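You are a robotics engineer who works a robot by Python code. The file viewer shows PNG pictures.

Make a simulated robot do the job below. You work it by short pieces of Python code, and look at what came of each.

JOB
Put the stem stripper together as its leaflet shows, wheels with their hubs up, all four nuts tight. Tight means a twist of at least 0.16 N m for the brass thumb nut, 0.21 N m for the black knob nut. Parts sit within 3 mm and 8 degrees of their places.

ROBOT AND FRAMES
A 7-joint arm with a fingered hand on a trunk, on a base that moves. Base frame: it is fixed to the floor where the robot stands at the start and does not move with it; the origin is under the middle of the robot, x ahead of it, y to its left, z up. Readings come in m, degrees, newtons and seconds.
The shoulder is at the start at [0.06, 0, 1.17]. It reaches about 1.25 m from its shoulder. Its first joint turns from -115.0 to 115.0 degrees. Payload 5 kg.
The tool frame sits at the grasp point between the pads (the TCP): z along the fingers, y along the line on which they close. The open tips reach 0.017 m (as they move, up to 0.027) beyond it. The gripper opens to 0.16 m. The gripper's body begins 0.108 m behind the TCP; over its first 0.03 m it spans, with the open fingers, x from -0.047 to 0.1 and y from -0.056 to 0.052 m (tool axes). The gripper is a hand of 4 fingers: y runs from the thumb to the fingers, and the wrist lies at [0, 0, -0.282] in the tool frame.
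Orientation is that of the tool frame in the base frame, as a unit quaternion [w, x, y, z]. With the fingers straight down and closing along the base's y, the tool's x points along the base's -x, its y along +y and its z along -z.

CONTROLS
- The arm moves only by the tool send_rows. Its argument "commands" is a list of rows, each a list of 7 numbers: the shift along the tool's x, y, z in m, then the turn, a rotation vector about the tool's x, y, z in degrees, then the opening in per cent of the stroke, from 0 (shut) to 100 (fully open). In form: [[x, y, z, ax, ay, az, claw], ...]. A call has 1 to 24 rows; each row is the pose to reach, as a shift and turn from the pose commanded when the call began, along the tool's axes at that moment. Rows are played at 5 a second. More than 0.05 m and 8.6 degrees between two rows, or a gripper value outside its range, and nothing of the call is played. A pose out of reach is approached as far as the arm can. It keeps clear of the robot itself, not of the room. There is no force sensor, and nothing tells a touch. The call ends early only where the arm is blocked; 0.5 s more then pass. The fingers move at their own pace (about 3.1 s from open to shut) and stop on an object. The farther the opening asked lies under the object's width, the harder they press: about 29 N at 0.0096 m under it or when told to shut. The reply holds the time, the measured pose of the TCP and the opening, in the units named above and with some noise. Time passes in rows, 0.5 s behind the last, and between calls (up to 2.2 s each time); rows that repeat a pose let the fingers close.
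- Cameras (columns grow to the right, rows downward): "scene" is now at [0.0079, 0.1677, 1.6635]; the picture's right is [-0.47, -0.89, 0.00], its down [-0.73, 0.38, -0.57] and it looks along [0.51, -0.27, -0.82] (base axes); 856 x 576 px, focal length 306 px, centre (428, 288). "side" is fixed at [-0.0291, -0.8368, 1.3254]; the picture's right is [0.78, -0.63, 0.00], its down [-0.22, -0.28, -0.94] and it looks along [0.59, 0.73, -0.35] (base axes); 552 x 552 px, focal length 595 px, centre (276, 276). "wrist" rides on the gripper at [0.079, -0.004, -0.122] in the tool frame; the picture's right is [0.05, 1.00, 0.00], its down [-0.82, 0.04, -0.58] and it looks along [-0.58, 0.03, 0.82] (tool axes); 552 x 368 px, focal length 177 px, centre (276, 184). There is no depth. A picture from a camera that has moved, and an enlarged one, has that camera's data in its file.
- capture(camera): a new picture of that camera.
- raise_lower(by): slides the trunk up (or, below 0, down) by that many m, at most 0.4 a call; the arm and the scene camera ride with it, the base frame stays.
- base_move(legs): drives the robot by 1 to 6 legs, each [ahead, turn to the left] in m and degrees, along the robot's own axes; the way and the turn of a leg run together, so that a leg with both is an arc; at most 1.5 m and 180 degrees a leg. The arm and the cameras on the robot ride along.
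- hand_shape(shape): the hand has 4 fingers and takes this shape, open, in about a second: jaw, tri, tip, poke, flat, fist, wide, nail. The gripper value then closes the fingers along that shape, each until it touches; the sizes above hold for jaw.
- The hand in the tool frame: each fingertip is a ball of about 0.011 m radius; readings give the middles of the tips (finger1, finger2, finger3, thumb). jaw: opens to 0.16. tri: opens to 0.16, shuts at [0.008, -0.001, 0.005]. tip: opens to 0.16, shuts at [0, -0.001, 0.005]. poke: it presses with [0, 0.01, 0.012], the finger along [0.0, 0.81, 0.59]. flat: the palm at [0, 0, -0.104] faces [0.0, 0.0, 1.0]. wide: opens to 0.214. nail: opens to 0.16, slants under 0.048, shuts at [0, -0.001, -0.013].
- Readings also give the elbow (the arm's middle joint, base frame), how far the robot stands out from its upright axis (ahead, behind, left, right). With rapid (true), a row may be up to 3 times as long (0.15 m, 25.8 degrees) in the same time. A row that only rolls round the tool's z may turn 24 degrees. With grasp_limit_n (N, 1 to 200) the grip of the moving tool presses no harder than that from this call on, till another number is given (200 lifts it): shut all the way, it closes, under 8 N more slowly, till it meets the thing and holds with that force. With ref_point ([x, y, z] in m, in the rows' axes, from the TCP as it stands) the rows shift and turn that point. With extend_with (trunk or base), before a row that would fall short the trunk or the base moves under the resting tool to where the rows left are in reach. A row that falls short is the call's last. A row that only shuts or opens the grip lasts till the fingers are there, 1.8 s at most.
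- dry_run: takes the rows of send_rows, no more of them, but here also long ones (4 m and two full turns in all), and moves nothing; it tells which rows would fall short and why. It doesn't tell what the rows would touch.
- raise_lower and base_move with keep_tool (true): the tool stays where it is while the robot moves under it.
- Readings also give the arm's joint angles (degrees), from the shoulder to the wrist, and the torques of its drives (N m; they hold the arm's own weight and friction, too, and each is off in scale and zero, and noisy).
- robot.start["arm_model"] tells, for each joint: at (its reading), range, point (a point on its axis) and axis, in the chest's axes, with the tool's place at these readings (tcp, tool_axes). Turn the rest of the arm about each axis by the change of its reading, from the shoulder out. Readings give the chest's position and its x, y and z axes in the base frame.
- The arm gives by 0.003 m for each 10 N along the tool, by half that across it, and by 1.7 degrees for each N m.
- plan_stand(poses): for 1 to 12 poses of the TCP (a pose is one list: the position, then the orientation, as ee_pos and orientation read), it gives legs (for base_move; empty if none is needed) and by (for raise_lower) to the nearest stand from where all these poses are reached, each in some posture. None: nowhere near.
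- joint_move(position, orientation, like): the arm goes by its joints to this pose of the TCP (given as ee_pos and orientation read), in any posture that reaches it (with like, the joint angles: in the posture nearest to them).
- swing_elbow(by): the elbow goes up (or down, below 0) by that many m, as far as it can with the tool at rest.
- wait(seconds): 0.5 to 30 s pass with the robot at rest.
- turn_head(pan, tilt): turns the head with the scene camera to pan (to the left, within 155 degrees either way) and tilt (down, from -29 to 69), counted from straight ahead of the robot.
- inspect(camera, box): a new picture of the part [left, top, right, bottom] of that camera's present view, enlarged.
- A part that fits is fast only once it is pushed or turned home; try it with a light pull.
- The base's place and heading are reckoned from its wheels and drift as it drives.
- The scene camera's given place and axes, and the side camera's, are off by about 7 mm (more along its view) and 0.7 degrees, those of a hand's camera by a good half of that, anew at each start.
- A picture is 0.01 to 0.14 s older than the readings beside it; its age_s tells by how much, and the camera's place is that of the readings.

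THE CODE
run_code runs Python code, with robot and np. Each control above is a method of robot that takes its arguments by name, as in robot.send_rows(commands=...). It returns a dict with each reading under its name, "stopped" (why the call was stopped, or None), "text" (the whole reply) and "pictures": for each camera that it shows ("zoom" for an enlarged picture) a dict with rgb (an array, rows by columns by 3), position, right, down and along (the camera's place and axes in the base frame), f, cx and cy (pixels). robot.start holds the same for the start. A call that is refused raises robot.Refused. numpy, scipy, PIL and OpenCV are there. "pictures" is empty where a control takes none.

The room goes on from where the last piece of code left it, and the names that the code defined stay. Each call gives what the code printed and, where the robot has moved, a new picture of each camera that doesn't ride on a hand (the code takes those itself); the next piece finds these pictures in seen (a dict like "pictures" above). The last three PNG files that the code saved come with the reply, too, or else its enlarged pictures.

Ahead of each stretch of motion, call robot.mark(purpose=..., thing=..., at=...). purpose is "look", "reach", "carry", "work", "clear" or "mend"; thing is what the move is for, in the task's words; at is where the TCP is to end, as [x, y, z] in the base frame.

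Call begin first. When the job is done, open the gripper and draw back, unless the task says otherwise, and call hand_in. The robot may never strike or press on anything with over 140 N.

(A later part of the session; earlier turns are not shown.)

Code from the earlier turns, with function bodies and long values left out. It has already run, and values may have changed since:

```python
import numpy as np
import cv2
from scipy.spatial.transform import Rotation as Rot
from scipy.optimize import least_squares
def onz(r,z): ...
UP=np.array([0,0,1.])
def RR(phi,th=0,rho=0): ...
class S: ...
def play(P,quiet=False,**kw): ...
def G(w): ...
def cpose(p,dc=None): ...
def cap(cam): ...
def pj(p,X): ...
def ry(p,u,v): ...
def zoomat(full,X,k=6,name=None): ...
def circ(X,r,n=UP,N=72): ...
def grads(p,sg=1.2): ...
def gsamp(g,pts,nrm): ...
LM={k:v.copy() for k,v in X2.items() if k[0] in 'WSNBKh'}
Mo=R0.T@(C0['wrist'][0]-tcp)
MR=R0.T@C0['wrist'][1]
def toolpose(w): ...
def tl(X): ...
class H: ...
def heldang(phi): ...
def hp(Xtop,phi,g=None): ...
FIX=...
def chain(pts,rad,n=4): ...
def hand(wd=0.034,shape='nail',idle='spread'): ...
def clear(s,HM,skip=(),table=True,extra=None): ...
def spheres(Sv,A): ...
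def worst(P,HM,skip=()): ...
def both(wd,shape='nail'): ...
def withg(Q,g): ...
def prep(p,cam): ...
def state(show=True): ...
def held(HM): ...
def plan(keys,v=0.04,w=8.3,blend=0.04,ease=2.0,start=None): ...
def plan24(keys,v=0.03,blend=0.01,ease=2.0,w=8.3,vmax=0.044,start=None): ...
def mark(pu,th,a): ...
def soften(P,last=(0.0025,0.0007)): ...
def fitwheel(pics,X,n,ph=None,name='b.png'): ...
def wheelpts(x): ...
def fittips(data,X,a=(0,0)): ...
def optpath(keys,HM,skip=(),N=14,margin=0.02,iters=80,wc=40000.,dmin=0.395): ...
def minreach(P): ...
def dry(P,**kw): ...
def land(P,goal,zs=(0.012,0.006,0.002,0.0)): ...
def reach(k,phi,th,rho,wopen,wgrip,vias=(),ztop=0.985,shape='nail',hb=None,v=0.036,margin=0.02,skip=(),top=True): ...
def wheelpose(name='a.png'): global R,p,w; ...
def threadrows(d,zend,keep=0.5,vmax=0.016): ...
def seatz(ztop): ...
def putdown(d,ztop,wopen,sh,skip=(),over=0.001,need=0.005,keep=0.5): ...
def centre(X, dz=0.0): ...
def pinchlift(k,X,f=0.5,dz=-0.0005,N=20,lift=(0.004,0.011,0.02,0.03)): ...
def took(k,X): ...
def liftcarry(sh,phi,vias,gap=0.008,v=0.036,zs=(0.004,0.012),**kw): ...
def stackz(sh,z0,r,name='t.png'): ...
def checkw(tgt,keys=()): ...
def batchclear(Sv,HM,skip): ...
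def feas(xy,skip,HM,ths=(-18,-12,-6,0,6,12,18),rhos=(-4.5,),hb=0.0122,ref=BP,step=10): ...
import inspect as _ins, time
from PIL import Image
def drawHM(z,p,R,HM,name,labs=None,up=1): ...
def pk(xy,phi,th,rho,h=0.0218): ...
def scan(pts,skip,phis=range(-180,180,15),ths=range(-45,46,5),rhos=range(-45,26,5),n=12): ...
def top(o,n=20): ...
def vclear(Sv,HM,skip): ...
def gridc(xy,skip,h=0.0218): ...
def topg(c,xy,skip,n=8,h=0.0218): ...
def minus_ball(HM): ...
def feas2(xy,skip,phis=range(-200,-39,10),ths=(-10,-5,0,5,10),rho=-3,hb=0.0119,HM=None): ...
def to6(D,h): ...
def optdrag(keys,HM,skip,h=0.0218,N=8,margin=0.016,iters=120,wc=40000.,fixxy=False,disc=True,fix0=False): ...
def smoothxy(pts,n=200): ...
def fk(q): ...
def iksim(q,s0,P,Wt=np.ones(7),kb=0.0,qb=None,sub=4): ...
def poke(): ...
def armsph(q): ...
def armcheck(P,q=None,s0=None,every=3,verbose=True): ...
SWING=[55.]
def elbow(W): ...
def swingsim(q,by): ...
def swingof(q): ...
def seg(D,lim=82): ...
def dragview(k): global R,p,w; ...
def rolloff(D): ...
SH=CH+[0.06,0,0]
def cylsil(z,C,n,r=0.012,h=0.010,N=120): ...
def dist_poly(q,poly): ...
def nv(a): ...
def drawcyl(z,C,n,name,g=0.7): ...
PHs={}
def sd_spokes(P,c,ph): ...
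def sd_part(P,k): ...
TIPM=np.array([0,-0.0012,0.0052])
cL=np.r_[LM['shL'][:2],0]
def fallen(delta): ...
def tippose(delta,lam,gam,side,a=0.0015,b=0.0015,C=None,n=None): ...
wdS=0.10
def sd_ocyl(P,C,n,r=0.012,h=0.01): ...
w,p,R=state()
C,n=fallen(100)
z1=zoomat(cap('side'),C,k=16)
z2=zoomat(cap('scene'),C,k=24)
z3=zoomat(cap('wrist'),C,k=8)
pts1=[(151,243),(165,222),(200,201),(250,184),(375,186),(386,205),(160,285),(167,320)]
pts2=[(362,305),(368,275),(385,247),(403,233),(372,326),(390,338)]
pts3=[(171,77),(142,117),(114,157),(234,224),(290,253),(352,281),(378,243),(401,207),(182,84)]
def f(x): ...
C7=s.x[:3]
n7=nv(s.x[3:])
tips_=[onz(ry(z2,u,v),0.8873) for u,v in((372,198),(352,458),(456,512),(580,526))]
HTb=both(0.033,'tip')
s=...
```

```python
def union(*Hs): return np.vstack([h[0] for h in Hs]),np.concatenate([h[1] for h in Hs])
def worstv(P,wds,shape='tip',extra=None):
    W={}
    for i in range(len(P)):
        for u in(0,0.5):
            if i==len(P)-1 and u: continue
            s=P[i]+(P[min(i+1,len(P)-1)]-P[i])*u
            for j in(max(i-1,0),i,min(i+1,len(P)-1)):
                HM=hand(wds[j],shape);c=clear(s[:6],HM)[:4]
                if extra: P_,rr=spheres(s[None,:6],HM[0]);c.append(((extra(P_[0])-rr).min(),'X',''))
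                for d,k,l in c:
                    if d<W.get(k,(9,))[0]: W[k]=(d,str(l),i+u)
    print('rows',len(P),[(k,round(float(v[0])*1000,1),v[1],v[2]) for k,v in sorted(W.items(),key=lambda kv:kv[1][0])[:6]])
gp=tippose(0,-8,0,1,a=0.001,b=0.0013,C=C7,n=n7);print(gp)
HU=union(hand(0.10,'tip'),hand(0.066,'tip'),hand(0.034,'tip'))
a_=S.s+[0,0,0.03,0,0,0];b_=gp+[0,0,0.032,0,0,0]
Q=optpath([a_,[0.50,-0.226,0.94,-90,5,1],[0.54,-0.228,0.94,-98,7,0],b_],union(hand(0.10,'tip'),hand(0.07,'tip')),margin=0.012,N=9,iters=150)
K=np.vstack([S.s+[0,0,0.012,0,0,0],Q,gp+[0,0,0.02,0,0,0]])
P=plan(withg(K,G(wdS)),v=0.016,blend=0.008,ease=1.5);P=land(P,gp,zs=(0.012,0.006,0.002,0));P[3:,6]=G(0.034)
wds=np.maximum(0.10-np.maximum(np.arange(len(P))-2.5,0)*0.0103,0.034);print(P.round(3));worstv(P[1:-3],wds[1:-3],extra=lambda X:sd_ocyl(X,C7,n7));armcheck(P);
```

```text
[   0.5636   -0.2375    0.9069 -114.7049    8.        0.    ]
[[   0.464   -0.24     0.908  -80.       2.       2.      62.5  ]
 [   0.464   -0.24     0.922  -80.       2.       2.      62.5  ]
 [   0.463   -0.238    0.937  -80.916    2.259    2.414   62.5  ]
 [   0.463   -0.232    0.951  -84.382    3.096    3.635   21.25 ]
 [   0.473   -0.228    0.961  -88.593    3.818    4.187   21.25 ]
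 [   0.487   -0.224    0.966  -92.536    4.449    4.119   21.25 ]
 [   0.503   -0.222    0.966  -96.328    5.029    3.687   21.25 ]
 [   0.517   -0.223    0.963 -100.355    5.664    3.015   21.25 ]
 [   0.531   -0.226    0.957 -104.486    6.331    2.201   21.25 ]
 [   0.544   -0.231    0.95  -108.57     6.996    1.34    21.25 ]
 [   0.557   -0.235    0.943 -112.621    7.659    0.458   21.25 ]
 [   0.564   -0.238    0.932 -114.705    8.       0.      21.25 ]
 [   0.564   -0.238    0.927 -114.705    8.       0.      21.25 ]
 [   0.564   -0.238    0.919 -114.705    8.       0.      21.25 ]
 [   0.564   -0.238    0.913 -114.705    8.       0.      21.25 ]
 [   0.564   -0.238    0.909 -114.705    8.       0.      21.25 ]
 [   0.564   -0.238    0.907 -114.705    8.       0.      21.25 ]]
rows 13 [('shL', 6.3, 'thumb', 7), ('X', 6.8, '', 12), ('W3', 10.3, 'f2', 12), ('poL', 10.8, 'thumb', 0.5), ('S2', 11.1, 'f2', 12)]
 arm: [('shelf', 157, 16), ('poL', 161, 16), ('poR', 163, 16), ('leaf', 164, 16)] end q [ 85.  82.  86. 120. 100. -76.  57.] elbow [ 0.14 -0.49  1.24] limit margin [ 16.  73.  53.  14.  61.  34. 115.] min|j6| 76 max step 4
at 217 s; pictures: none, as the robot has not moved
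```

```python
mark('mend','dropped white spacer',gp);S.ep=np.zeros(3);S.eR=np.eye(3)
r=play(P)
def look7(C,n,tips=None):
    global w,p,R,z1,z2,z3
    w,p,R=state();tips=tips or S.r['fingertips'];print('spacer in tool',tl(C),'axis',R.T@n,'tips',tips[1],tips[3])
    z1=zoomat(cap('side'),C,k=12);z2=zoomat(cap('scene'),C,k=20);z3=zoomat(w,C,k=5)
    for z,nm_ in((z1,'a.png'),(z2,'b.png'),(z3,'t.png')):
        im=(255*(z['rgb']/255.)**0.65).astype('uint8');o,_=cpose(z)
        for c,r_ in((C+n*0.005,0.012),(C-n*0.005,0.012),(C+n*0.005,0.0046)):
            for q in pj(z,circ(c,r_,n,30)): cv2.circle(im,(int(q[0]),int(q[1])),1,(255,0,0),-1)
        for tp,rb in((tips[1],0.0108),(tips[3],0.0125)):
            X=p+R@np.array(tp);v=(X-o)/np.linalg.norm(X-o)
            for q in pj(z,circ(X,rb,v,24)): cv2.circle(im,(int(q[0]),int(q[1])),1,(0,255,255),-1)
        Image.fromarray(im).save(nm_)
look7(C7,n7)
```

```text
t 220.6 stopped None pos [0.5633, -0.2379, 0.9061] q [0.057, -0.54, 0.839, 0.039] w 0.034
 tips [[0.0309, 0.125, -0.0148], [0.0001, 0.0272, 0.0063], [-0.03, 0.1245, -0.0155], [0.0002, -0.0299, 0.0037]]
 j [85.4, 82.0, 86.2, 119.6, 99.4, -76.2, 57.3] tq [-2.11, -39.9, 20.58, -4.08, 0.29, 0.04, -0.44] chest 1.1729 elbow [0.1429, -0.4872, 1.2401]
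 err mm [-0.2964 -0.3717 -0.7844] deg [0.0164 0.237  0.253 ]
cmd [   0.5636   -0.2375    0.9069 -114.7049    8.        0.    ] read-cmd mm [-0.6 -0.6  0.9] deg [-0.11  0.12  0.19]
spacer in tool [-0.0003 -0.0013  0.0073] axis [-0.8138 -0.0017 -0.5812] tips [0.0001, 0.0272, 0.0063] [0.0002, -0.0299, 0.0037]
at 221 s; pictures: scene, side, a.png, b.png, t.png
```

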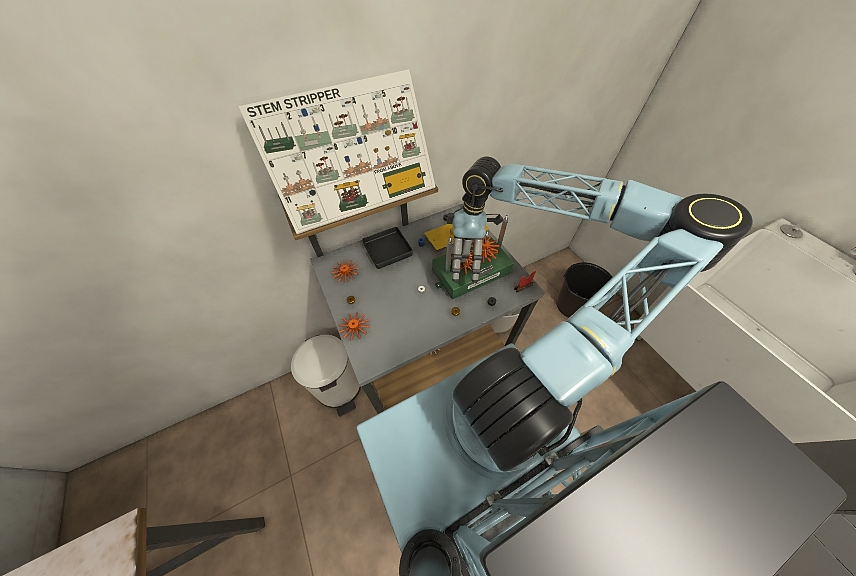

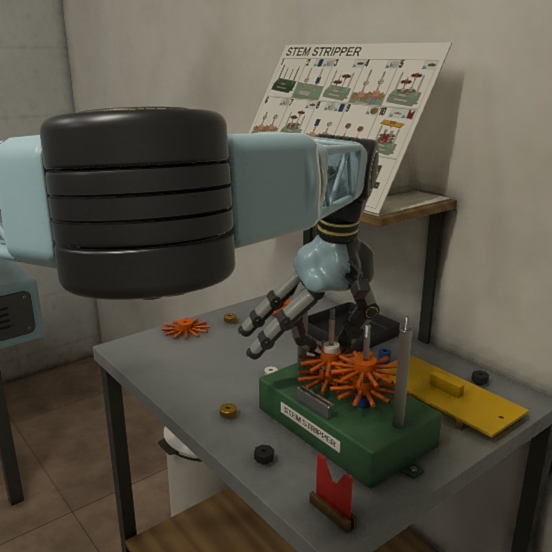

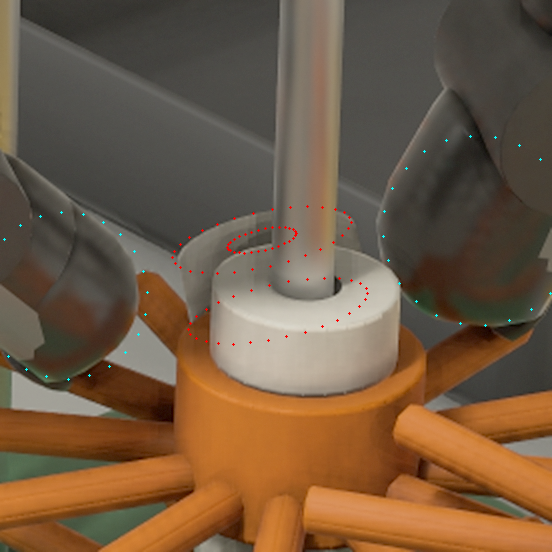

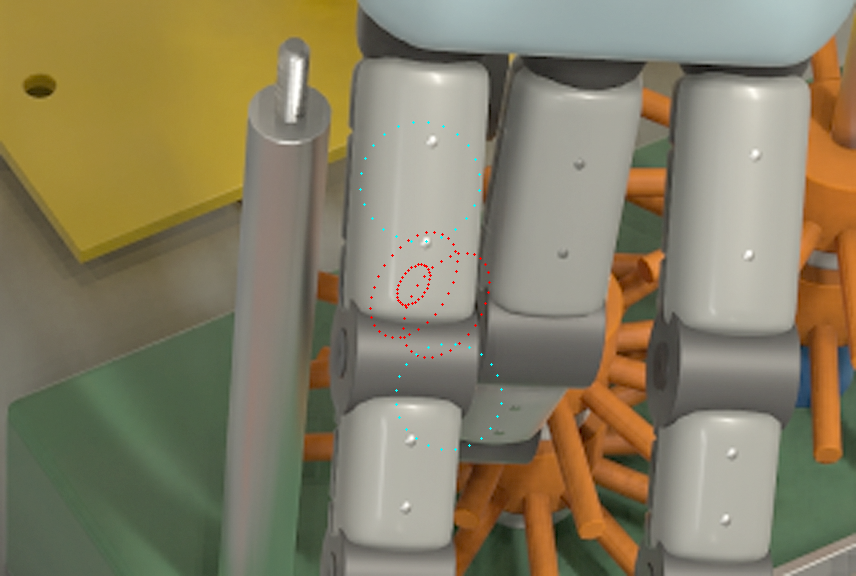

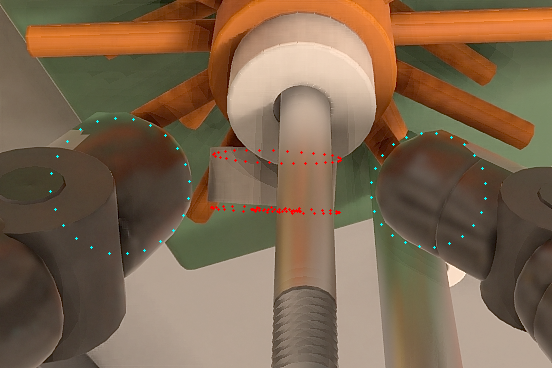

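```python
c=np.r_[S.s,0];c[:3]+=R@np.array([0.0002,-0.0006,0.0])
r=play(np.array([c,c,c]),grasp_limit_n=12)
look7(C7,n7)
```

```text
t 222.2 stopped None pos [0.5645, -0.2385, 0.9058] q [0.057, -0.54, 0.839, 0.038] w 0.019
 tips [[0.0295, 0.1129, -0.0063], [0.0004, 0.0195, 0.0058], [-0.0296, 0.1128, -0.0061], [0.0004, -0.022, 0.0034]]
 j [85.3, 81.9, 86.2, 119.4, 99.4, -76.2, 57.1] tq [-1.95, -39.49, 20.17, -3.36, 0.51, -0.17, -0.4] chest 1.1729 elbow [0.1431, -0.4893, 1.2426]
 err mm [ 0.4399 -0.5424 -1.0564] deg [-0.0798  0.1754  0.2463]
cmd [   0.5641   -0.238     0.9069 -114.7049    8.        0.    ] read-cmd mm [ 0.7 -1.1  2. ] deg [-0.14  0.12  0.24]
spacer in tool [-0.0004 -0.0001  0.0079] axis [-0.8135 -0.0025 -0.5815] tips [0.0004, 0.0195, 0.0058] [0.0004, -0.022, 0.0034]
at 222 s; pictures: scene, side, a.png, b.png, t.png
```

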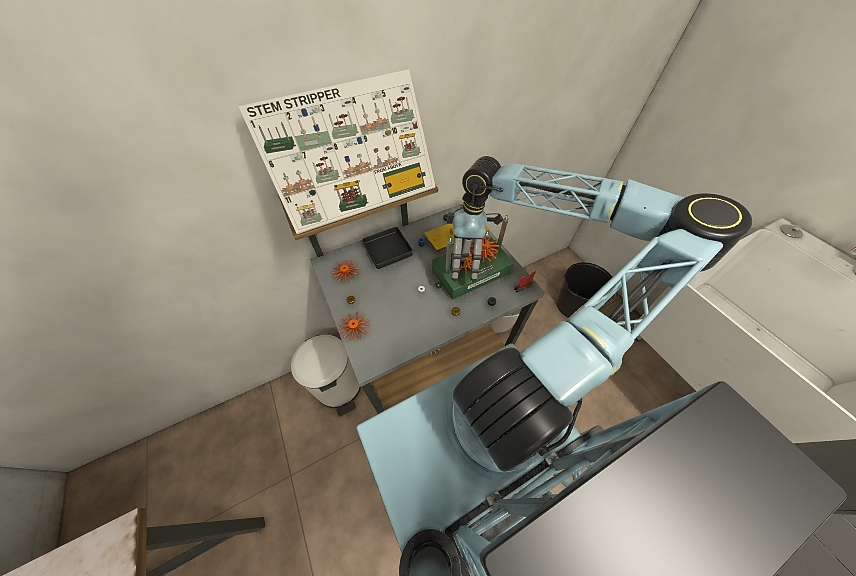

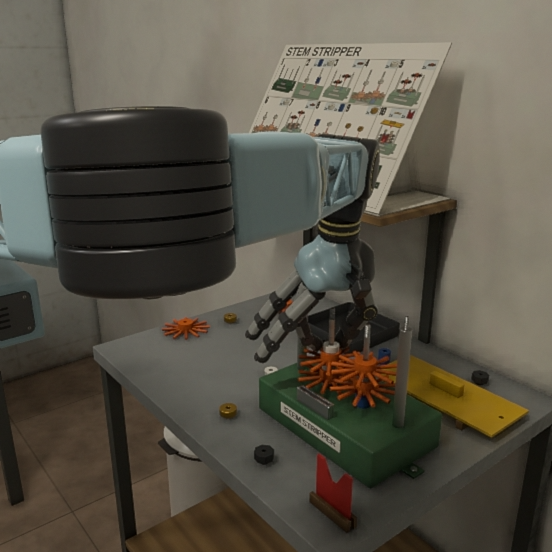

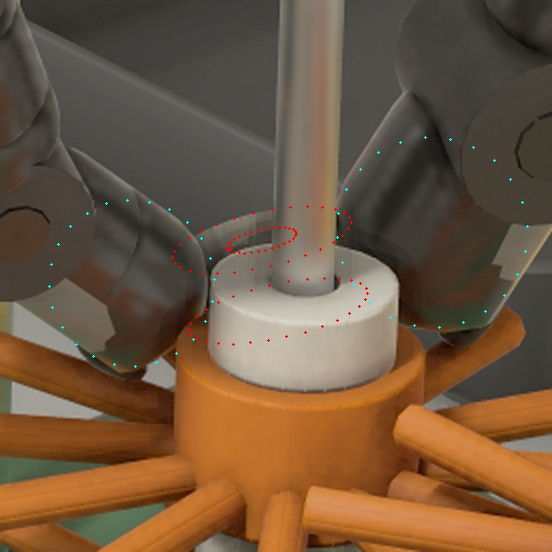

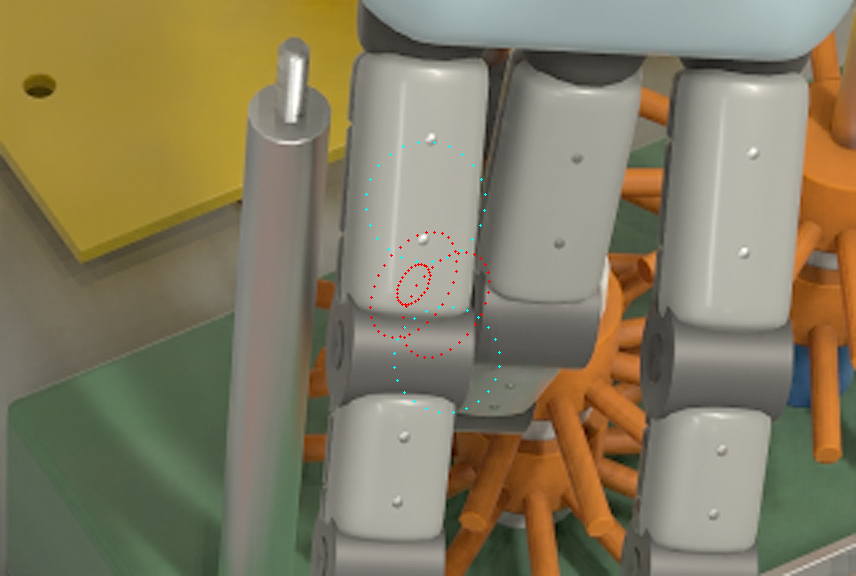

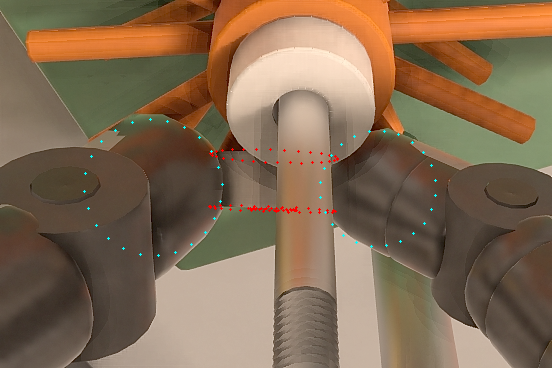

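```python
z1=zoomat(cap('side'),C7+[0,0,0.004],k=14);z3=zoomat(cap('wrist'),C7,k=8)
Image.fromarray((255*(z1['rgb']/255.)**0.55).astype('uint8')).resize((1104,1104),Image.BICUBIC).save('a.png');Image.fromarray((255*(z3['rgb']/255.)**0.55).astype('uint8')).resize((1104,736),Image.BICUBIC).save('b.png')
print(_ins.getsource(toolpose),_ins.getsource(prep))
```

```text
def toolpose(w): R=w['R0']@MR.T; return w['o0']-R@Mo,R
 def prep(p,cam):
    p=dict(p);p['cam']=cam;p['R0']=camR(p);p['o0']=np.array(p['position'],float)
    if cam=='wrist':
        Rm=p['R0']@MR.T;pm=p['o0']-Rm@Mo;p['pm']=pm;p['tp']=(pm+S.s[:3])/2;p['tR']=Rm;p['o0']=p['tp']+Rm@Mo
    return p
at 222 s; pictures: a.png, b.png
```

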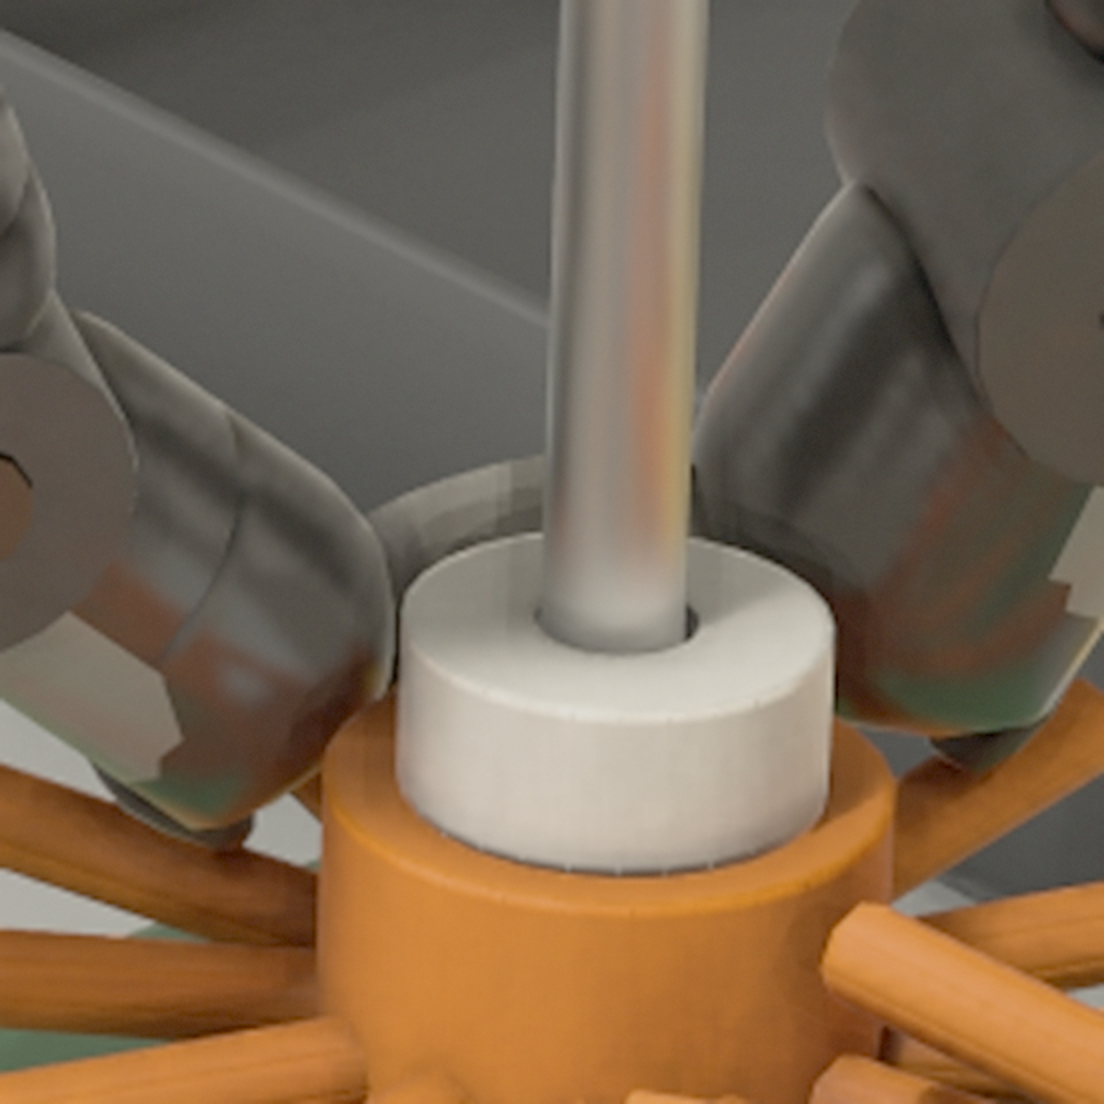

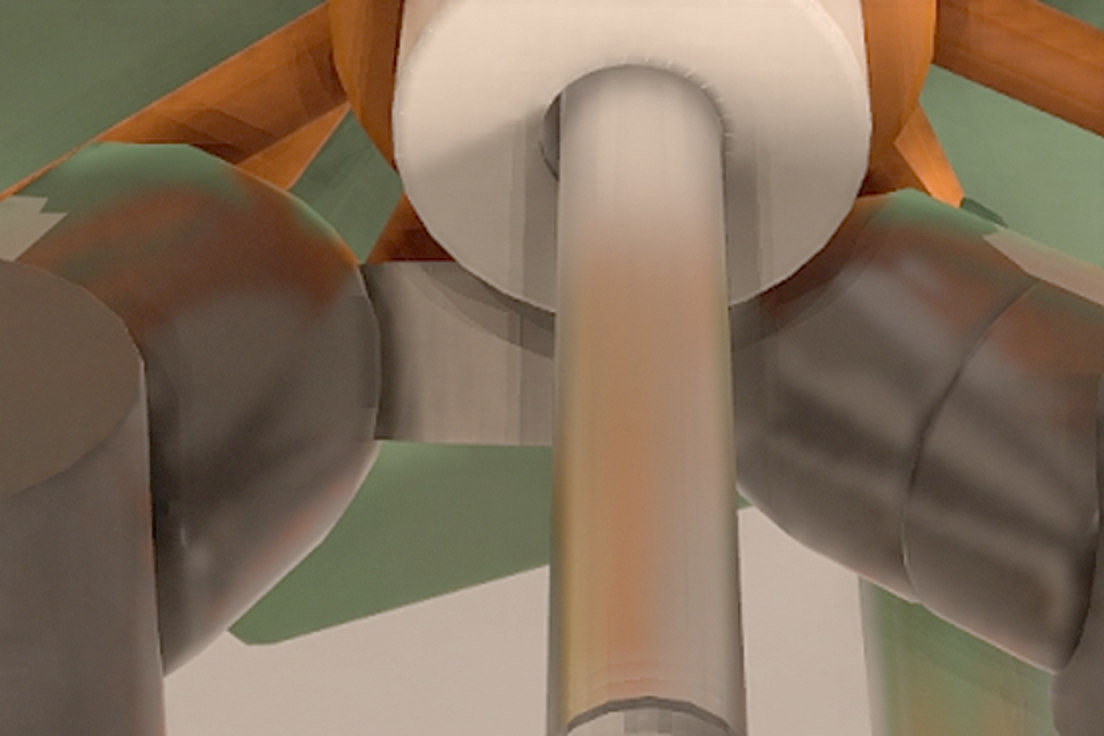

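```python
def avgpose(n=12):
    ws=[cap('wrist') for _ in range(n)];pm=np.array([w_['pm'] for w_ in ws]);Rm=Rot.from_matrix([w_['tR'] for w_ in ws]).mean().as_matrix();print('mean read-cmd mm',np.round((pm.mean(0)-S.s[:3])*1000,2),'sd',np.round(pm.std(0)*1000,2));return pm.mean(0),Rm
p,R=avgpose();z3['o0'],z3['R0']=p+R@Mo,R@MR
pts1=np.array([(370,512),(420,484),(480,465),(545,454)])/2.;pts3=np.array([(365,263),(440,262),(385,440),(460,443),(545,446)])/2.
e1=np.cross(UP,n7);e1/=np.linalg.norm(e1);e2=np.cross(n7,e1);Cm=C7+e1*((p+R@np.array([0,-0.0004,0.005])-C7)@e1)
def f(x):
    C=Cm+x[0]*n7+x[1]*e2;n=n7*np.cos(x[2])+e2*np.sin(x[2]);return np.r_[[dist_poly(q,cylsil(z,C,n))*0.1 for z,pts in((z1,pts1),(z3,pts3)) for q in pts],x[2]*3]
s=least_squares(f,[0,0,0],x_scale=[.001,.001,.05]);print(s.x,np.round(s.fun,2));C8=Cm+s.x[0]*n7+s.x[1]*e2
for nm_,t in(('f2',S.r['fingertips'][1]),('thumb',S.r['fingertips'][3])): d=p+R@np.array(t)-C8;print(nm_,'axial %.1f in-plane %.1f along %.1f'%(d@n7*1000,d@e2*1000,d@e1*1000))
```

```text
mean read-cmd mm [ 0.69 -1.11  1.98] sd [0. 0. 0.]
[ 0.0001 -0.0006 -0.0391] [ 0.08  0.15  0.03  0.19  0.02  0.02  0.02  0.02  0.03 -0.12]
f2 axial 0.8 in-plane 3.8 along 19.9
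thumb axial 2.3 in-plane 5.6 along -21.6
at 222 s; pictures: none, as the robot has not moved
```

```python
nh=np.r_[n7[:2],0]/np.linalg.norm(n7[:2])
M0=S.s[:3]+RR(*S.s[3:])@TIPM;M1=M0+nh*0.0029+[0,0,-0.0012]-e1*0.0003
s1=np.r_[M1-RR(S.s[3],8.5,-2.6)@TIPM,S.s[3],8.5,-2.6];print([(round(float(c[0])*1000,1),c[1],str(c[2])) for c in clear(s1,both(0.03,'tip'))[:4]])
r=play(np.array([np.r_[S.s,G(0.029)],np.r_[s1,G(0.029)]]))
look7(C8,n7)
```

```text
[(-1.8, 'W3', 'thumb'), (6.4, 'poL', 'f3'), (11.1, 'S2', 'f2'), (18.3, 'S4', 'f2')]
t 223.8 stopped None pos [0.565, -0.2348, 0.9067] q [0.052, -0.538, 0.839, 0.059] w 0.0287
 tips [[0.0304, 0.1123, -0.0049], [0.0006, 0.0245, 0.0059], [-0.0298, 0.1129, -0.0054], [0.0003, -0.0263, 0.0043]]
 j [84.5, 82.4, 86.1, 117.6, 101.9, -77.2, 56.1] tq [-3.02, -39.19, 19.93, -3.54, 0.52, 0.18, -0.44] chest 1.1729 elbow [0.1522, -0.488, 1.2349]
 err mm [-0.7383  0.7949  1.0016] deg [ 0.1151 -0.1653 -0.1606]
cmd [   0.5657   -0.2356    0.9057 -114.7049    8.5      -2.6   ] read-cmd mm [1.7 0.  1.5] deg [ 0.15 -0.11 -0.36]
spacer in tool [ 0.0026 -0.0005  0.0064] axis [-0.8221  0.0299 -0.5686] tips [0.0006, 0.0245, 0.0059] [0.0003, -0.0263, 0.0043]
at 224 s; pictures: scene, side, a.png, b.png, t.png
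```

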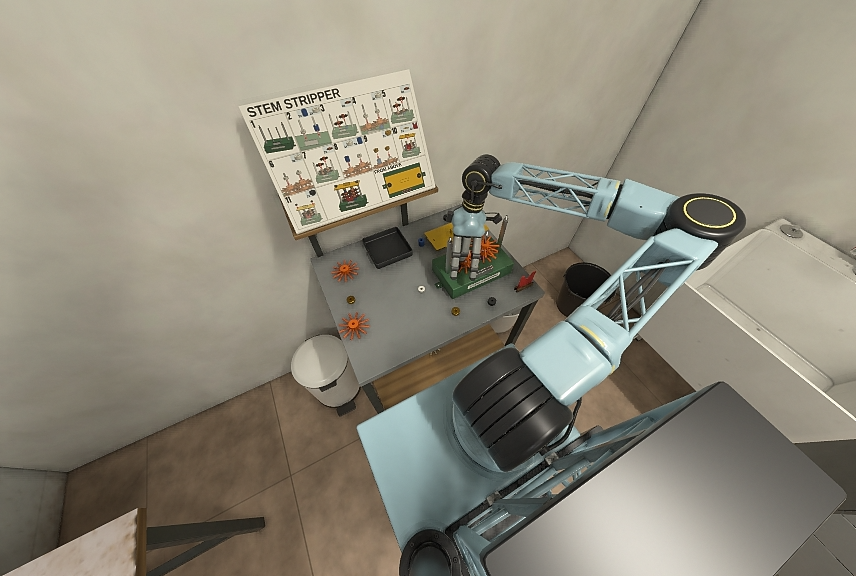

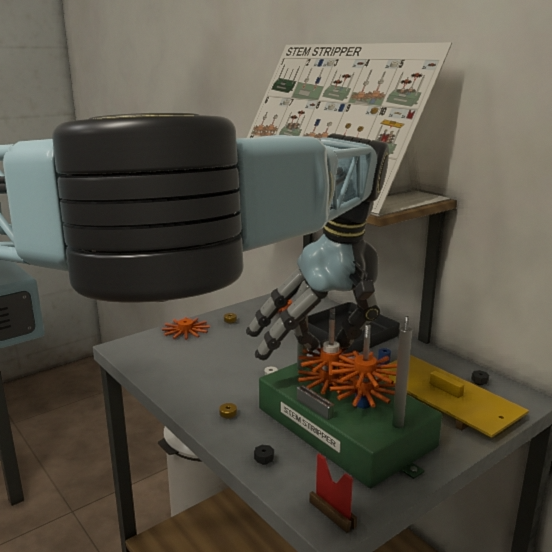

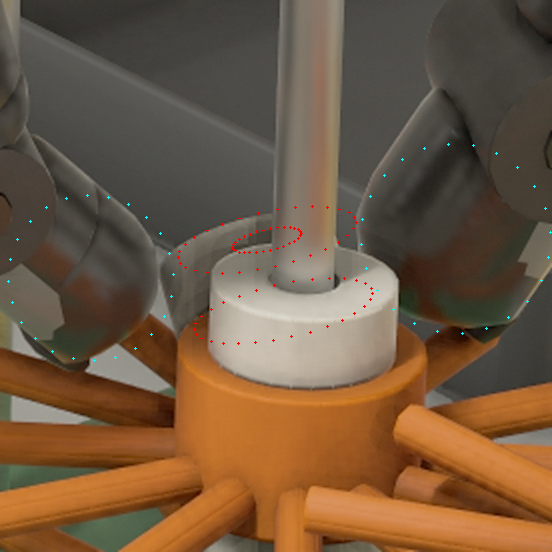

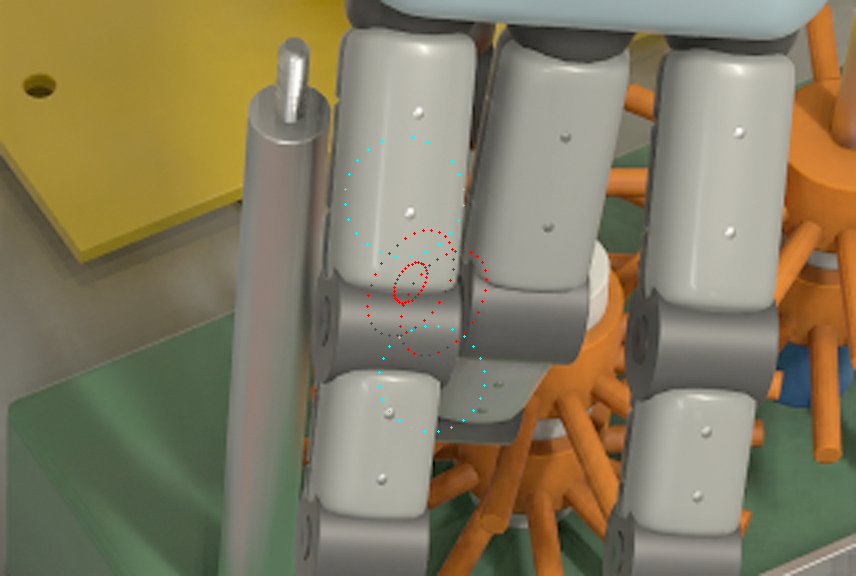

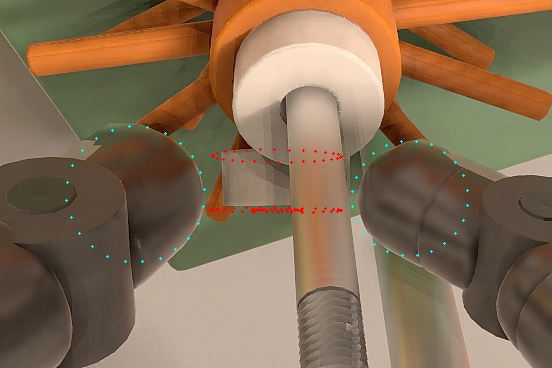

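```python
c=np.r_[S.s,0];c[:3]+=R@np.array([0.0003,0.001,0.0])
r=play(np.array([c,c,c]),grasp_limit_n=7)
w,p,R=state();za=zoomat(w,C8,k=8);sa=zoomat(cap('side'),C8,k=14)
if 0.017<r['grip_width']<0.0245:
    r=play(np.array([c+[0,0,z,0,0,0,0] for z in(0.0015,0.005,0.011,0.018,0.024)]))
w,p,R=state();Cn=C8+[0,0,0.024];zb=zoomat(w,Cn,k=8);sb=zoomat(cap('side'),Cn,k=14)
g_=lambda z:(255*(z['rgb']/255.)**0.55).astype('uint8')
Image.fromarray(np.hstack([g_(za),g_(zb)])).save('a.png');Image.fromarray(np.hstack([g_(sa),g_(sb)])).save('b.png')
```

```text
t 224.9 stopped None pos [0.5645, -0.2343, 0.9062] q [0.053, -0.539, 0.839, 0.058] w 0.0192
 tips [[0.0295, 0.1179, -0.0082], [0.0003, 0.0183, 0.0061], [-0.0303, 0.1182, -0.0094], [0.0001, -0.023, 0.004]]
 j [84.7, 82.4, 86.1, 117.8, 101.7, -77.1, 56.1] tq [-1.71, -39.54, 19.53, -2.95, 0.59, -0.42, -0.4] chest 1.1723 elbow [0.1507, -0.4899, 1.235]
 err mm [-0.2049  1.1466  0.5026] deg [ 0.075  -0.3298 -0.077 ]
cmd [   0.5647   -0.2354    0.9057 -114.7049    8.5      -2.6   ] read-cmd mm [1.4 0.4 0.6] deg [ 0.18 -0.31 -0.22]
t 226.5 stopped None pos [0.5659, -0.2356, 0.9287] q [0.051, -0.539, 0.839, 0.059] w 0.0188
 tips [[0.0305, 0.0939, 0.0055], [0.0003, 0.0196, 0.0064], [-0.0301, 0.0942, 0.0047], [-0.0002, -0.0219, 0.0046]]
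 j [84.9, 80.8, 87.9, 117.6, 104.1, -78.1, 55.7] tq [-2.34, -40.42, 20.84, -4.52, 0.52, -0.12, -0.44] chest 1.1724 elbow [0.146, -0.4871, 1.2485]
 err mm [ 1.1951 -0.1534 -0.9974] deg [ 0.0475 -0.0759 -0.0577]
cmd [   0.5647   -0.2354    0.9297 -114.7049    8.5      -2.6   ] read-cmd mm [ 2.6 -0.9  0.6] deg [ 0.11 -0.15 -0.2 ]
at 227 s; pictures: scene, side, a.png, b.png
```

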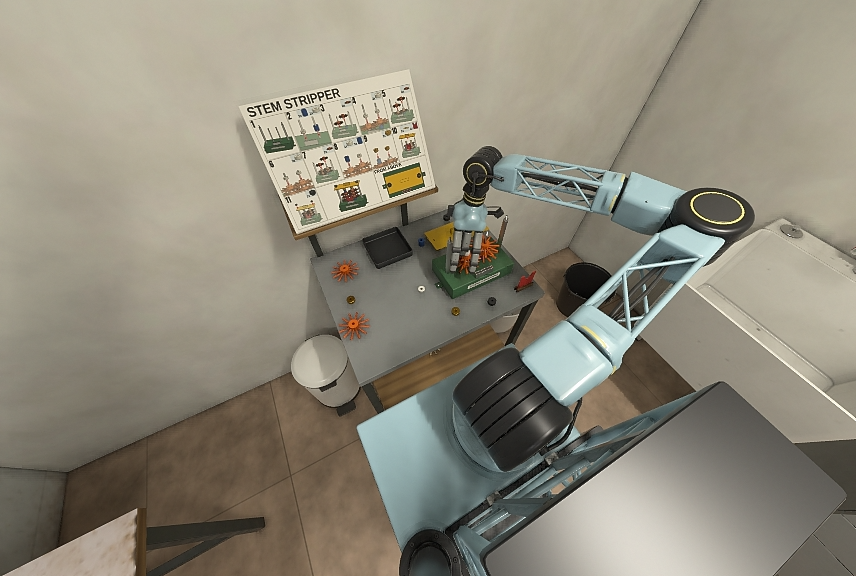

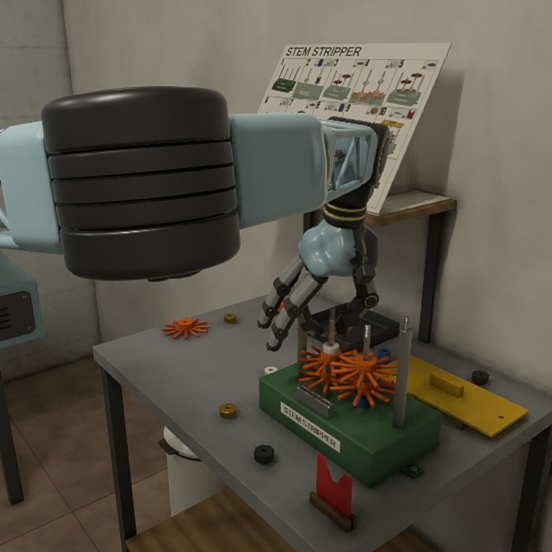

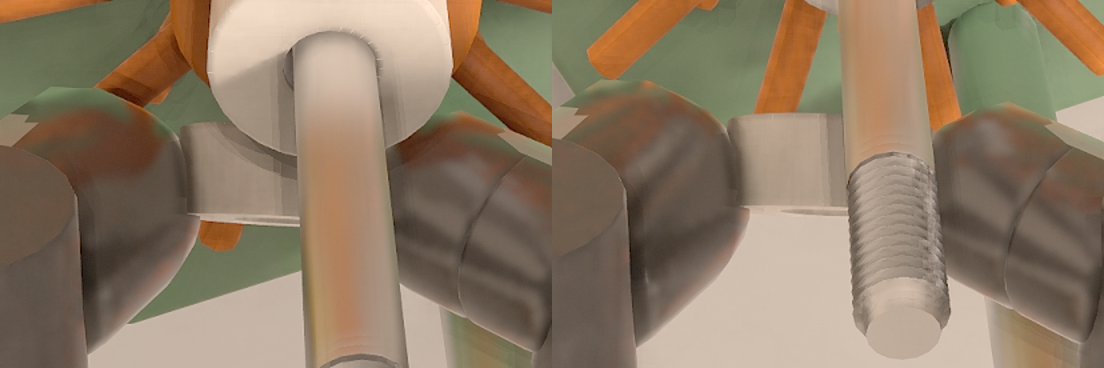

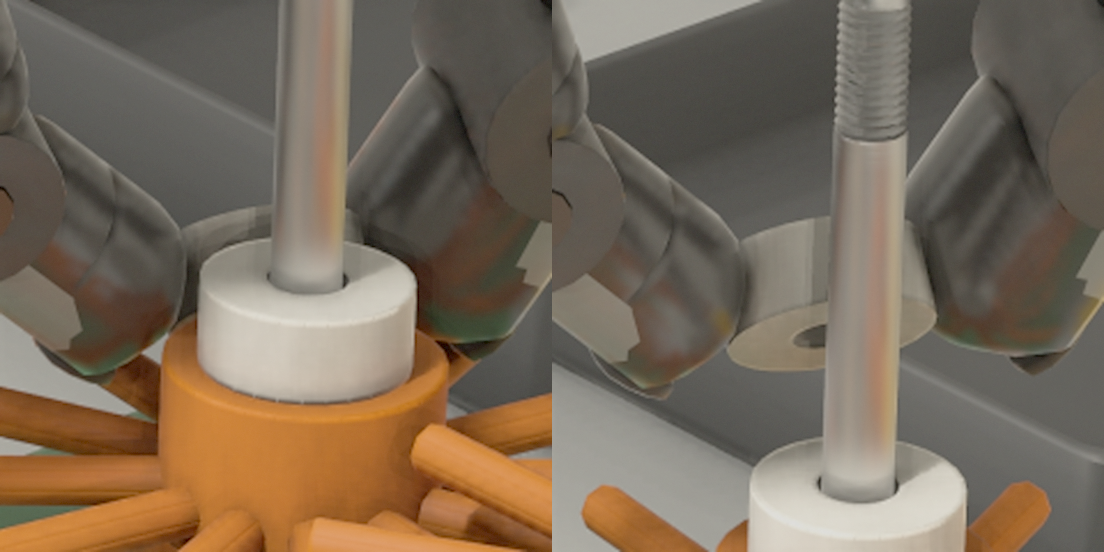

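```python
from scipy.ndimage import map_coordinates
def edgefit(pics,C,n,balls,occ=(),free=(0,1,2,3,4),r=0.012,h=0.010,ri=0.0046,rng=(8,5,3,2.5),name=None):
    gs=[grads(z) for z in pics];C=np.array(C,float);n=np.array(n,float)
    def frame(n):
        a=np.cross(n,[0.3,0.5,0.1]);a/=np.linalg.norm(a);return a,np.cross(n,a)
    t=np.linspace(0,2*np.pi,90,endpoint=False)
    def rings(C,n,a):
        a=a-n*(a@n);a/=np.linalg.norm(a);b=np.cross(n,a);U=np.outer(np.cos(t),a)+np.outer(np.sin(t),b);return np.array([C+n*s*h/2+U*rr for s in(1,-1) for rr in(r,ri)]),U
    for rg in rng:
        a,b=frame(n);P0,U=rings(C,n,a);M=[]
        for z,g in zip(pics,gs):
            o,_=cpose(z);d=o-P0;L=np.linalg.norm(d,axis=-1,keepdims=True);d/=L;fc=(d@n)*np.array([1,1,-1,-1])[:,None];side=(d*U).sum(-1)
            V=np.array([(fc[0]>0.02)|(side[0]>0.1),fc[1]>0.2,(fc[2]>0.02)|(side[2]>0.1),fc[3]>0.2])
            for c,rb in balls:
                tt=((c-P0)*d).sum(-1);V&=~((np.linalg.norm(c-P0-d*tt[...,None],axis=-1)<rb)&(tt>-0.004))
            for fo in occ: V&=np.min([fo(P0+d*u) for u in np.arange(0.002,0.12,0.002)],0)>0.001
            e=pj(z,P0);tg=np.roll(e,-1,1)-np.roll(e,1,1);nn=np.stack([tg[...,1],-tg[...,0]],-1);ln=np.linalg.norm(nn,axis=-1,keepdims=True);nn/=ln;V&=ln[...,0]>0.35*ln[...,0].max(1,keepdims=True)
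            o_=np.arange(-rg,rg+.01,0.25);Gv=gsamp(g,e[V][:,None,:]+nn[V][:,None,:]*o_[None,:,None],nn[V][:,None,:]);k=Gv.argmax(1)
            M.append((V,e[V]+nn[V]*o_[k][:,None],nn[V],np.minimum(Gv.max(1)/2,1)*((k>0)&(k<len(o_)-1))))
        def f(x):
            n2=n+a*x[3]+b*x[4];n2/=np.linalg.norm(n2);P,_=rings(C+x[:3],n2,a)
            return np.concatenate([((pj(z,P)[V]-q)*nn).sum(1)*wt for z,(V,q,nn,wt) in zip(pics,M)]+[x[:3]/0.002,x[3:]/0.1])
        s=least_squares(f,np.zeros(5),loss='cauchy',f_scale=1.0,x_scale=[1e-3]*3+[0.02]*2);C=C+s.x[:3];n=n+a*s.x[3]+b*s.x[4];n/=np.linalg.norm(n)
    if name:
        ims=[];P,_=rings(C,n,a)
        for z,(V,_,_,_) in zip(pics,M):
            im=(255*(z['rgb']/255.)**0.6).astype('uint8')
            for q in pj(z,P)[V][::2]: cv2.circle(im,(int(q[0]),int(q[1])),1,(255,0,0),-1)
            ims.append(cv2.resize(im,(552,int(552*im.shape[0]/im.shape[1]))))
        Hh=max(i.shape[0] for i in ims);Image.fromarray(np.hstack([np.pad(i,((0,Hh-i.shape[0]),(0,0),(0,0))) for i in ims])).save(name)
    return C,n,(np.abs(s.fun)<1.5).mean()
ptsS=[(x-552,y) for x,y in[(742,243),(770,225),(800,217),(830,215),(727,348),(735,361),(760,369),(795,370),(822,366),(905,347),(927,332),(936,317)]]
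ptsW=[(x-552,y) for x,y in[(735,118),(770,113),(810,113),(840,114),(755,211),(800,215),(845,216)]]
def f(x):
    n=nv(x[3:]);return [dist_poly(np.array(q,float),cylsil(z,x[:3],n))*0.1 for z,pts in((sb,ptsS),(zb,ptsW)) for q in pts]
s=least_squares(f,np.r_[Cn,np.radians(68),np.radians(46)],x_scale=[.001,.001,.001,.05,.05]);C9=s.x[:3];n9=nv(s.x[3:]);print(C9,np.degrees(s.x[3:]),np.round(s.fun,2))
tb=[(p+R@np.array(S.r['fingertips'][i]),rb) for i,rb in((1,0.0125),(3,0.014))]
C9,n9,q=edgefit([sb,zb],C9,n9,tb,occ=[FIX['shL']],rng=(4,3,2.5),name='a.png');print(C9,n9,q,'in tool',tl(C9),R.T@n9)
H.kind='S';H.name='S6';H.p=tl(C9+n9*0.005);H.n=R.T@n9;print(heldang(-170))
```

```text
[ 0.5642 -0.2376  0.923 ] [62.4687 43.8345] [0.4  0.18 0.17 0.14 0.09 0.02 0.02 0.08 0.25 0.12 0.03 0.17 0.17 0.01 0.06 0.08 0.04 0.   0.12]
[ 0.5644 -0.2375  0.9228] [0.3259 0.6426 0.6934] 0.9416058394160584 in tool [0.0032 0.0005 0.0069] [-0.8163  0.0002 -0.5776]
[54.7147 -0.0181]
at 227 s; pictures: a.png
```

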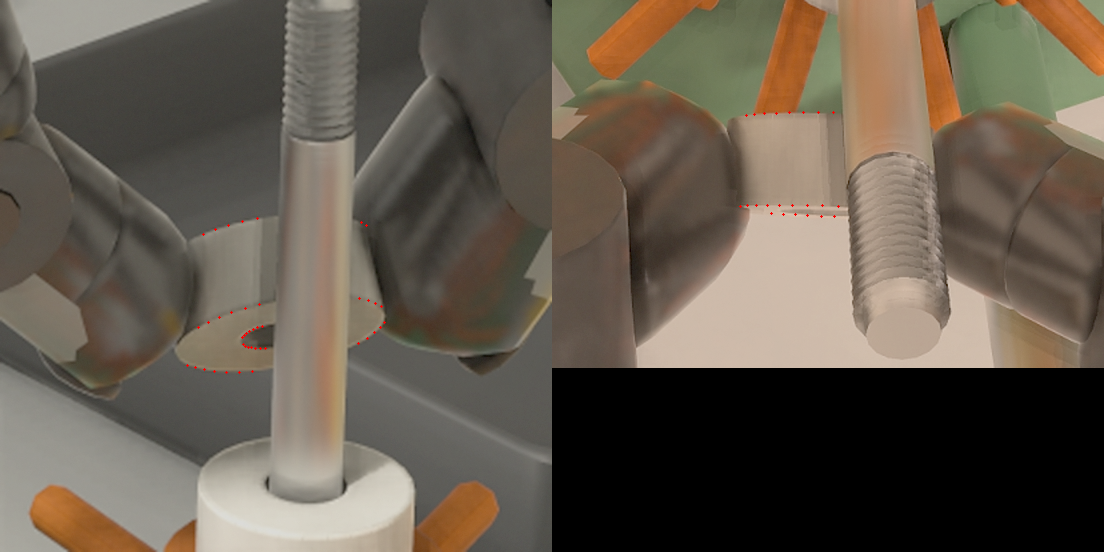

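```python
S.ep=np.zeros(3);S.eR=np.eye(3);SWING[0]=60
def tiphand(wd):
    a=both(wd,'tip');x=[]
    for xx in(0.03,-0.03): x+=chain([(xx,0.066,-0.062),(xx,0.083,-0.025),(xx,0.094,0.005)],[0.013,0.0115,0.011])
    return np.vstack([a[0],x]),np.r_[a[1],['f1']*len(x)]
for phi in range(-200,-139,5):
    g=hp(LM['shR']+[0,0,0.016],phi)[:6];W=g[:3]-0.282*RR(*g[3:])[:,2];o=[]
    for dz,wd in((0,0.02),(-0.02,0.02),(-0.02,0.032),(-0.035,0.032)):
        c=clear(g+[0,0,dz,0,0,0],tiphand(wd));c=[q for q in c if not(q[1]=='shR' and q[2] in('thumb','f2'))];o.append((round(float(c[0][0])*1000),c[0][1],str(c[0][2])))
    print(phi,'reach %.3f'%np.linalg.norm(W-SH),o)
```

```text
-200 reach 0.369 [(-4, 'poL', 'f1'), (-4, 'poL', 'f1'), (-4, 'poL', 'f1'), (-4, 'poL', 'f1')]
-195 reach 0.379 [(-9, 'poL', 'f1'), (-9, 'poL', 'f1'), (-9, 'poL', 'f1'), (-9, 'poL', 'f1')]
-190 reach 0.390 [(-3, 'poL', 'f1'), (-3, 'poL', 'f1'), (-3, 'poL', 'f1'), (-3, 'poL', 'f1')]
-185 reach 0.404 [(7, 'poL', 'f1'), (5, 'poL', 'f3'), (5, 'poL', 'f3'), (0, 'poL', 'f3')]
-180 reach 0.419 [(7, 'poL', 'f3'), (0, 'poL', 'f3'), (0, 'poL', 'f3'), (-5, 'poL', 'f3')]
-175 reach 0.436 [(9, 'poL', 'f3'), (4, 'poL', 'f3'), (4, 'poL', 'f3'), (-1, 'poL', 'f3')]
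-170 reach 0.454 [(12, 'poR', 'thumb'), (7, 'poR', 'thumb'), (3, 'poR', 'thumb'), (3, 'poR', 'thumb')]
-165 reach 0.473 [(7, 'poR', 'thumb'), (1, 'poR', 'thumb'), (-2, 'poR', 'thumb'), (-2, 'poR', 'thumb')]
-160 reach 0.492 [(2, 'poR', 'thumb'), (-4, 'poR', 'thumb'), (-7, 'poR', 'thumb'), (-7, 'poR', 'thumb')]
-155 reach 0.512 [(-3, 'poR', 'thumb'), (-8, 'poR', 'thumb'), (-12, 'poR', 'thumb'), (-12, 'poR', 'thumb')]
-150 reach 0.533 [(-6, 'poR', 'thumb'), (-12, 'poR', 'thumb'), (-13, 'poR', 'thumb'), (-16, 'poR', 'thumb')]
-145 reach 0.553 [(-8, 'poR', 'thumb'), (-15, 'poR', 'thumb'), (-15, 'poR', 'thumb'), (-20, 'poR', 'thumb')]
-140 reach 0.573 [(-7, 'poR', 'thumb'), (-14, 'poR', 'thumb'), (-12, 'poR', 'thumb'), (-16, 'poR', 'thumb')]
at 227 s; pictures: none, as the robot has not moved
```

```python
HMh=held(tiphand(0.02));goal=hp(LM['shR']+[0,0,0.017],-172)[:6];pre=goal+[-0.004,0,0.022,0,0,0];print(goal)
Q=optpath([S.s+[0,0,0.012,0,0,0],[0.555,-0.243,1.0,-118,12,-2],[0.535,-0.29,1.035,-145,32,0],pre],HMh,margin=0.018,N=12,iters=200,dmin=0.41)
P=soften(plan24(withg(np.vstack([Q,goal]),0),v=0.024,blend=0.01,ease=2.2,w=7));worst(P[:-3],HMh);print(P[::2].round(3));CH=np.array(S.r['chest position'])
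for by in(0,0.12,0.2): q=swingsim(S.r['joint angles'],by);qq=armcheck(P,q)
dry(P)
```

```text
[   0.5469   -0.3302    0.9909 -172.       54.7147   -0.0181]
rows 15 worst [('shL', 8, 'part', 0.0), ('S2', 13, 'part', 0.0), ('poL', 15, 'f2', 1.0), ('W3', 17, 'part', 0.0), ('poR', 21, 'thumb', 14.0)]
[[   0.565   -0.235    0.935 -114.705    8.5     -2.6      0.   ]
 [   0.568   -0.235    0.975 -112.55    13.109   -3.348    0.   ]
 [   0.574   -0.241    1.021 -113.625   21.632   -4.067    0.   ]
 [   0.571   -0.259    1.041 -123.997   30.411   -3.596    0.   ]
 [   0.565   -0.277    1.041 -135.877   36.606   -2.672    0.   ]
 [   0.558   -0.294    1.034 -147.904   42.331   -1.729    0.   ]
 [   0.551   -0.312    1.024 -159.814   48.282   -0.863    0.   ]
 [   0.543   -0.329    1.012 -171.496   54.447   -0.053    0.   ]
 [   0.547   -0.33     0.992 -172.      54.715   -0.018    0.   ]]
 arm: [('shelf', 166, 0), ('leaf', 169, 0), ('poR', 181, 0), ('poL', 184, 0)] end q [118.  96.  90. 135.  74. -40. 105.] elbow [-0.13 -0.46  1.12] limit margin [-6. 59. 46. 12. 45. 34. 67.] min|j6| 40 max step 11
 arm: [('shelf', 169, 0), ('leaf', 172, 0), ('poL', 190, 0), ('poR', 190, 0)] end q [104.  48.  58. 135. 119.  14.  80.] elbow [ 0.   -0.38  1.49] limit margin [-1. 66. 57. 12. 33. 47. 89.] min|j6| 9 max step 19
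 arm: [('shelf', 171, 0), ('leaf', 172, 0), ('poL', 194, 0), ('poR', 197, 0)] end q [108.  55.  65. 135. 145.   8.  51.] elbow [-0.04 -0.41  1.45] limit margin [  0.  72.  66.  12.  19.  55. 120.] min|j6| 5 max step 10
18 rows; min reach 0.446 ; would fall short: row 12, 13, 14, 15, 16, 17, 18 (row 12: the arm would meet the robot's body; short by 0.005 m and 3.0 degrees; another posture of the arm reaches the last pose; with extend_with the robot looks for a place from which the rows are in reach)
at 227 s; pictures: scene, side
```

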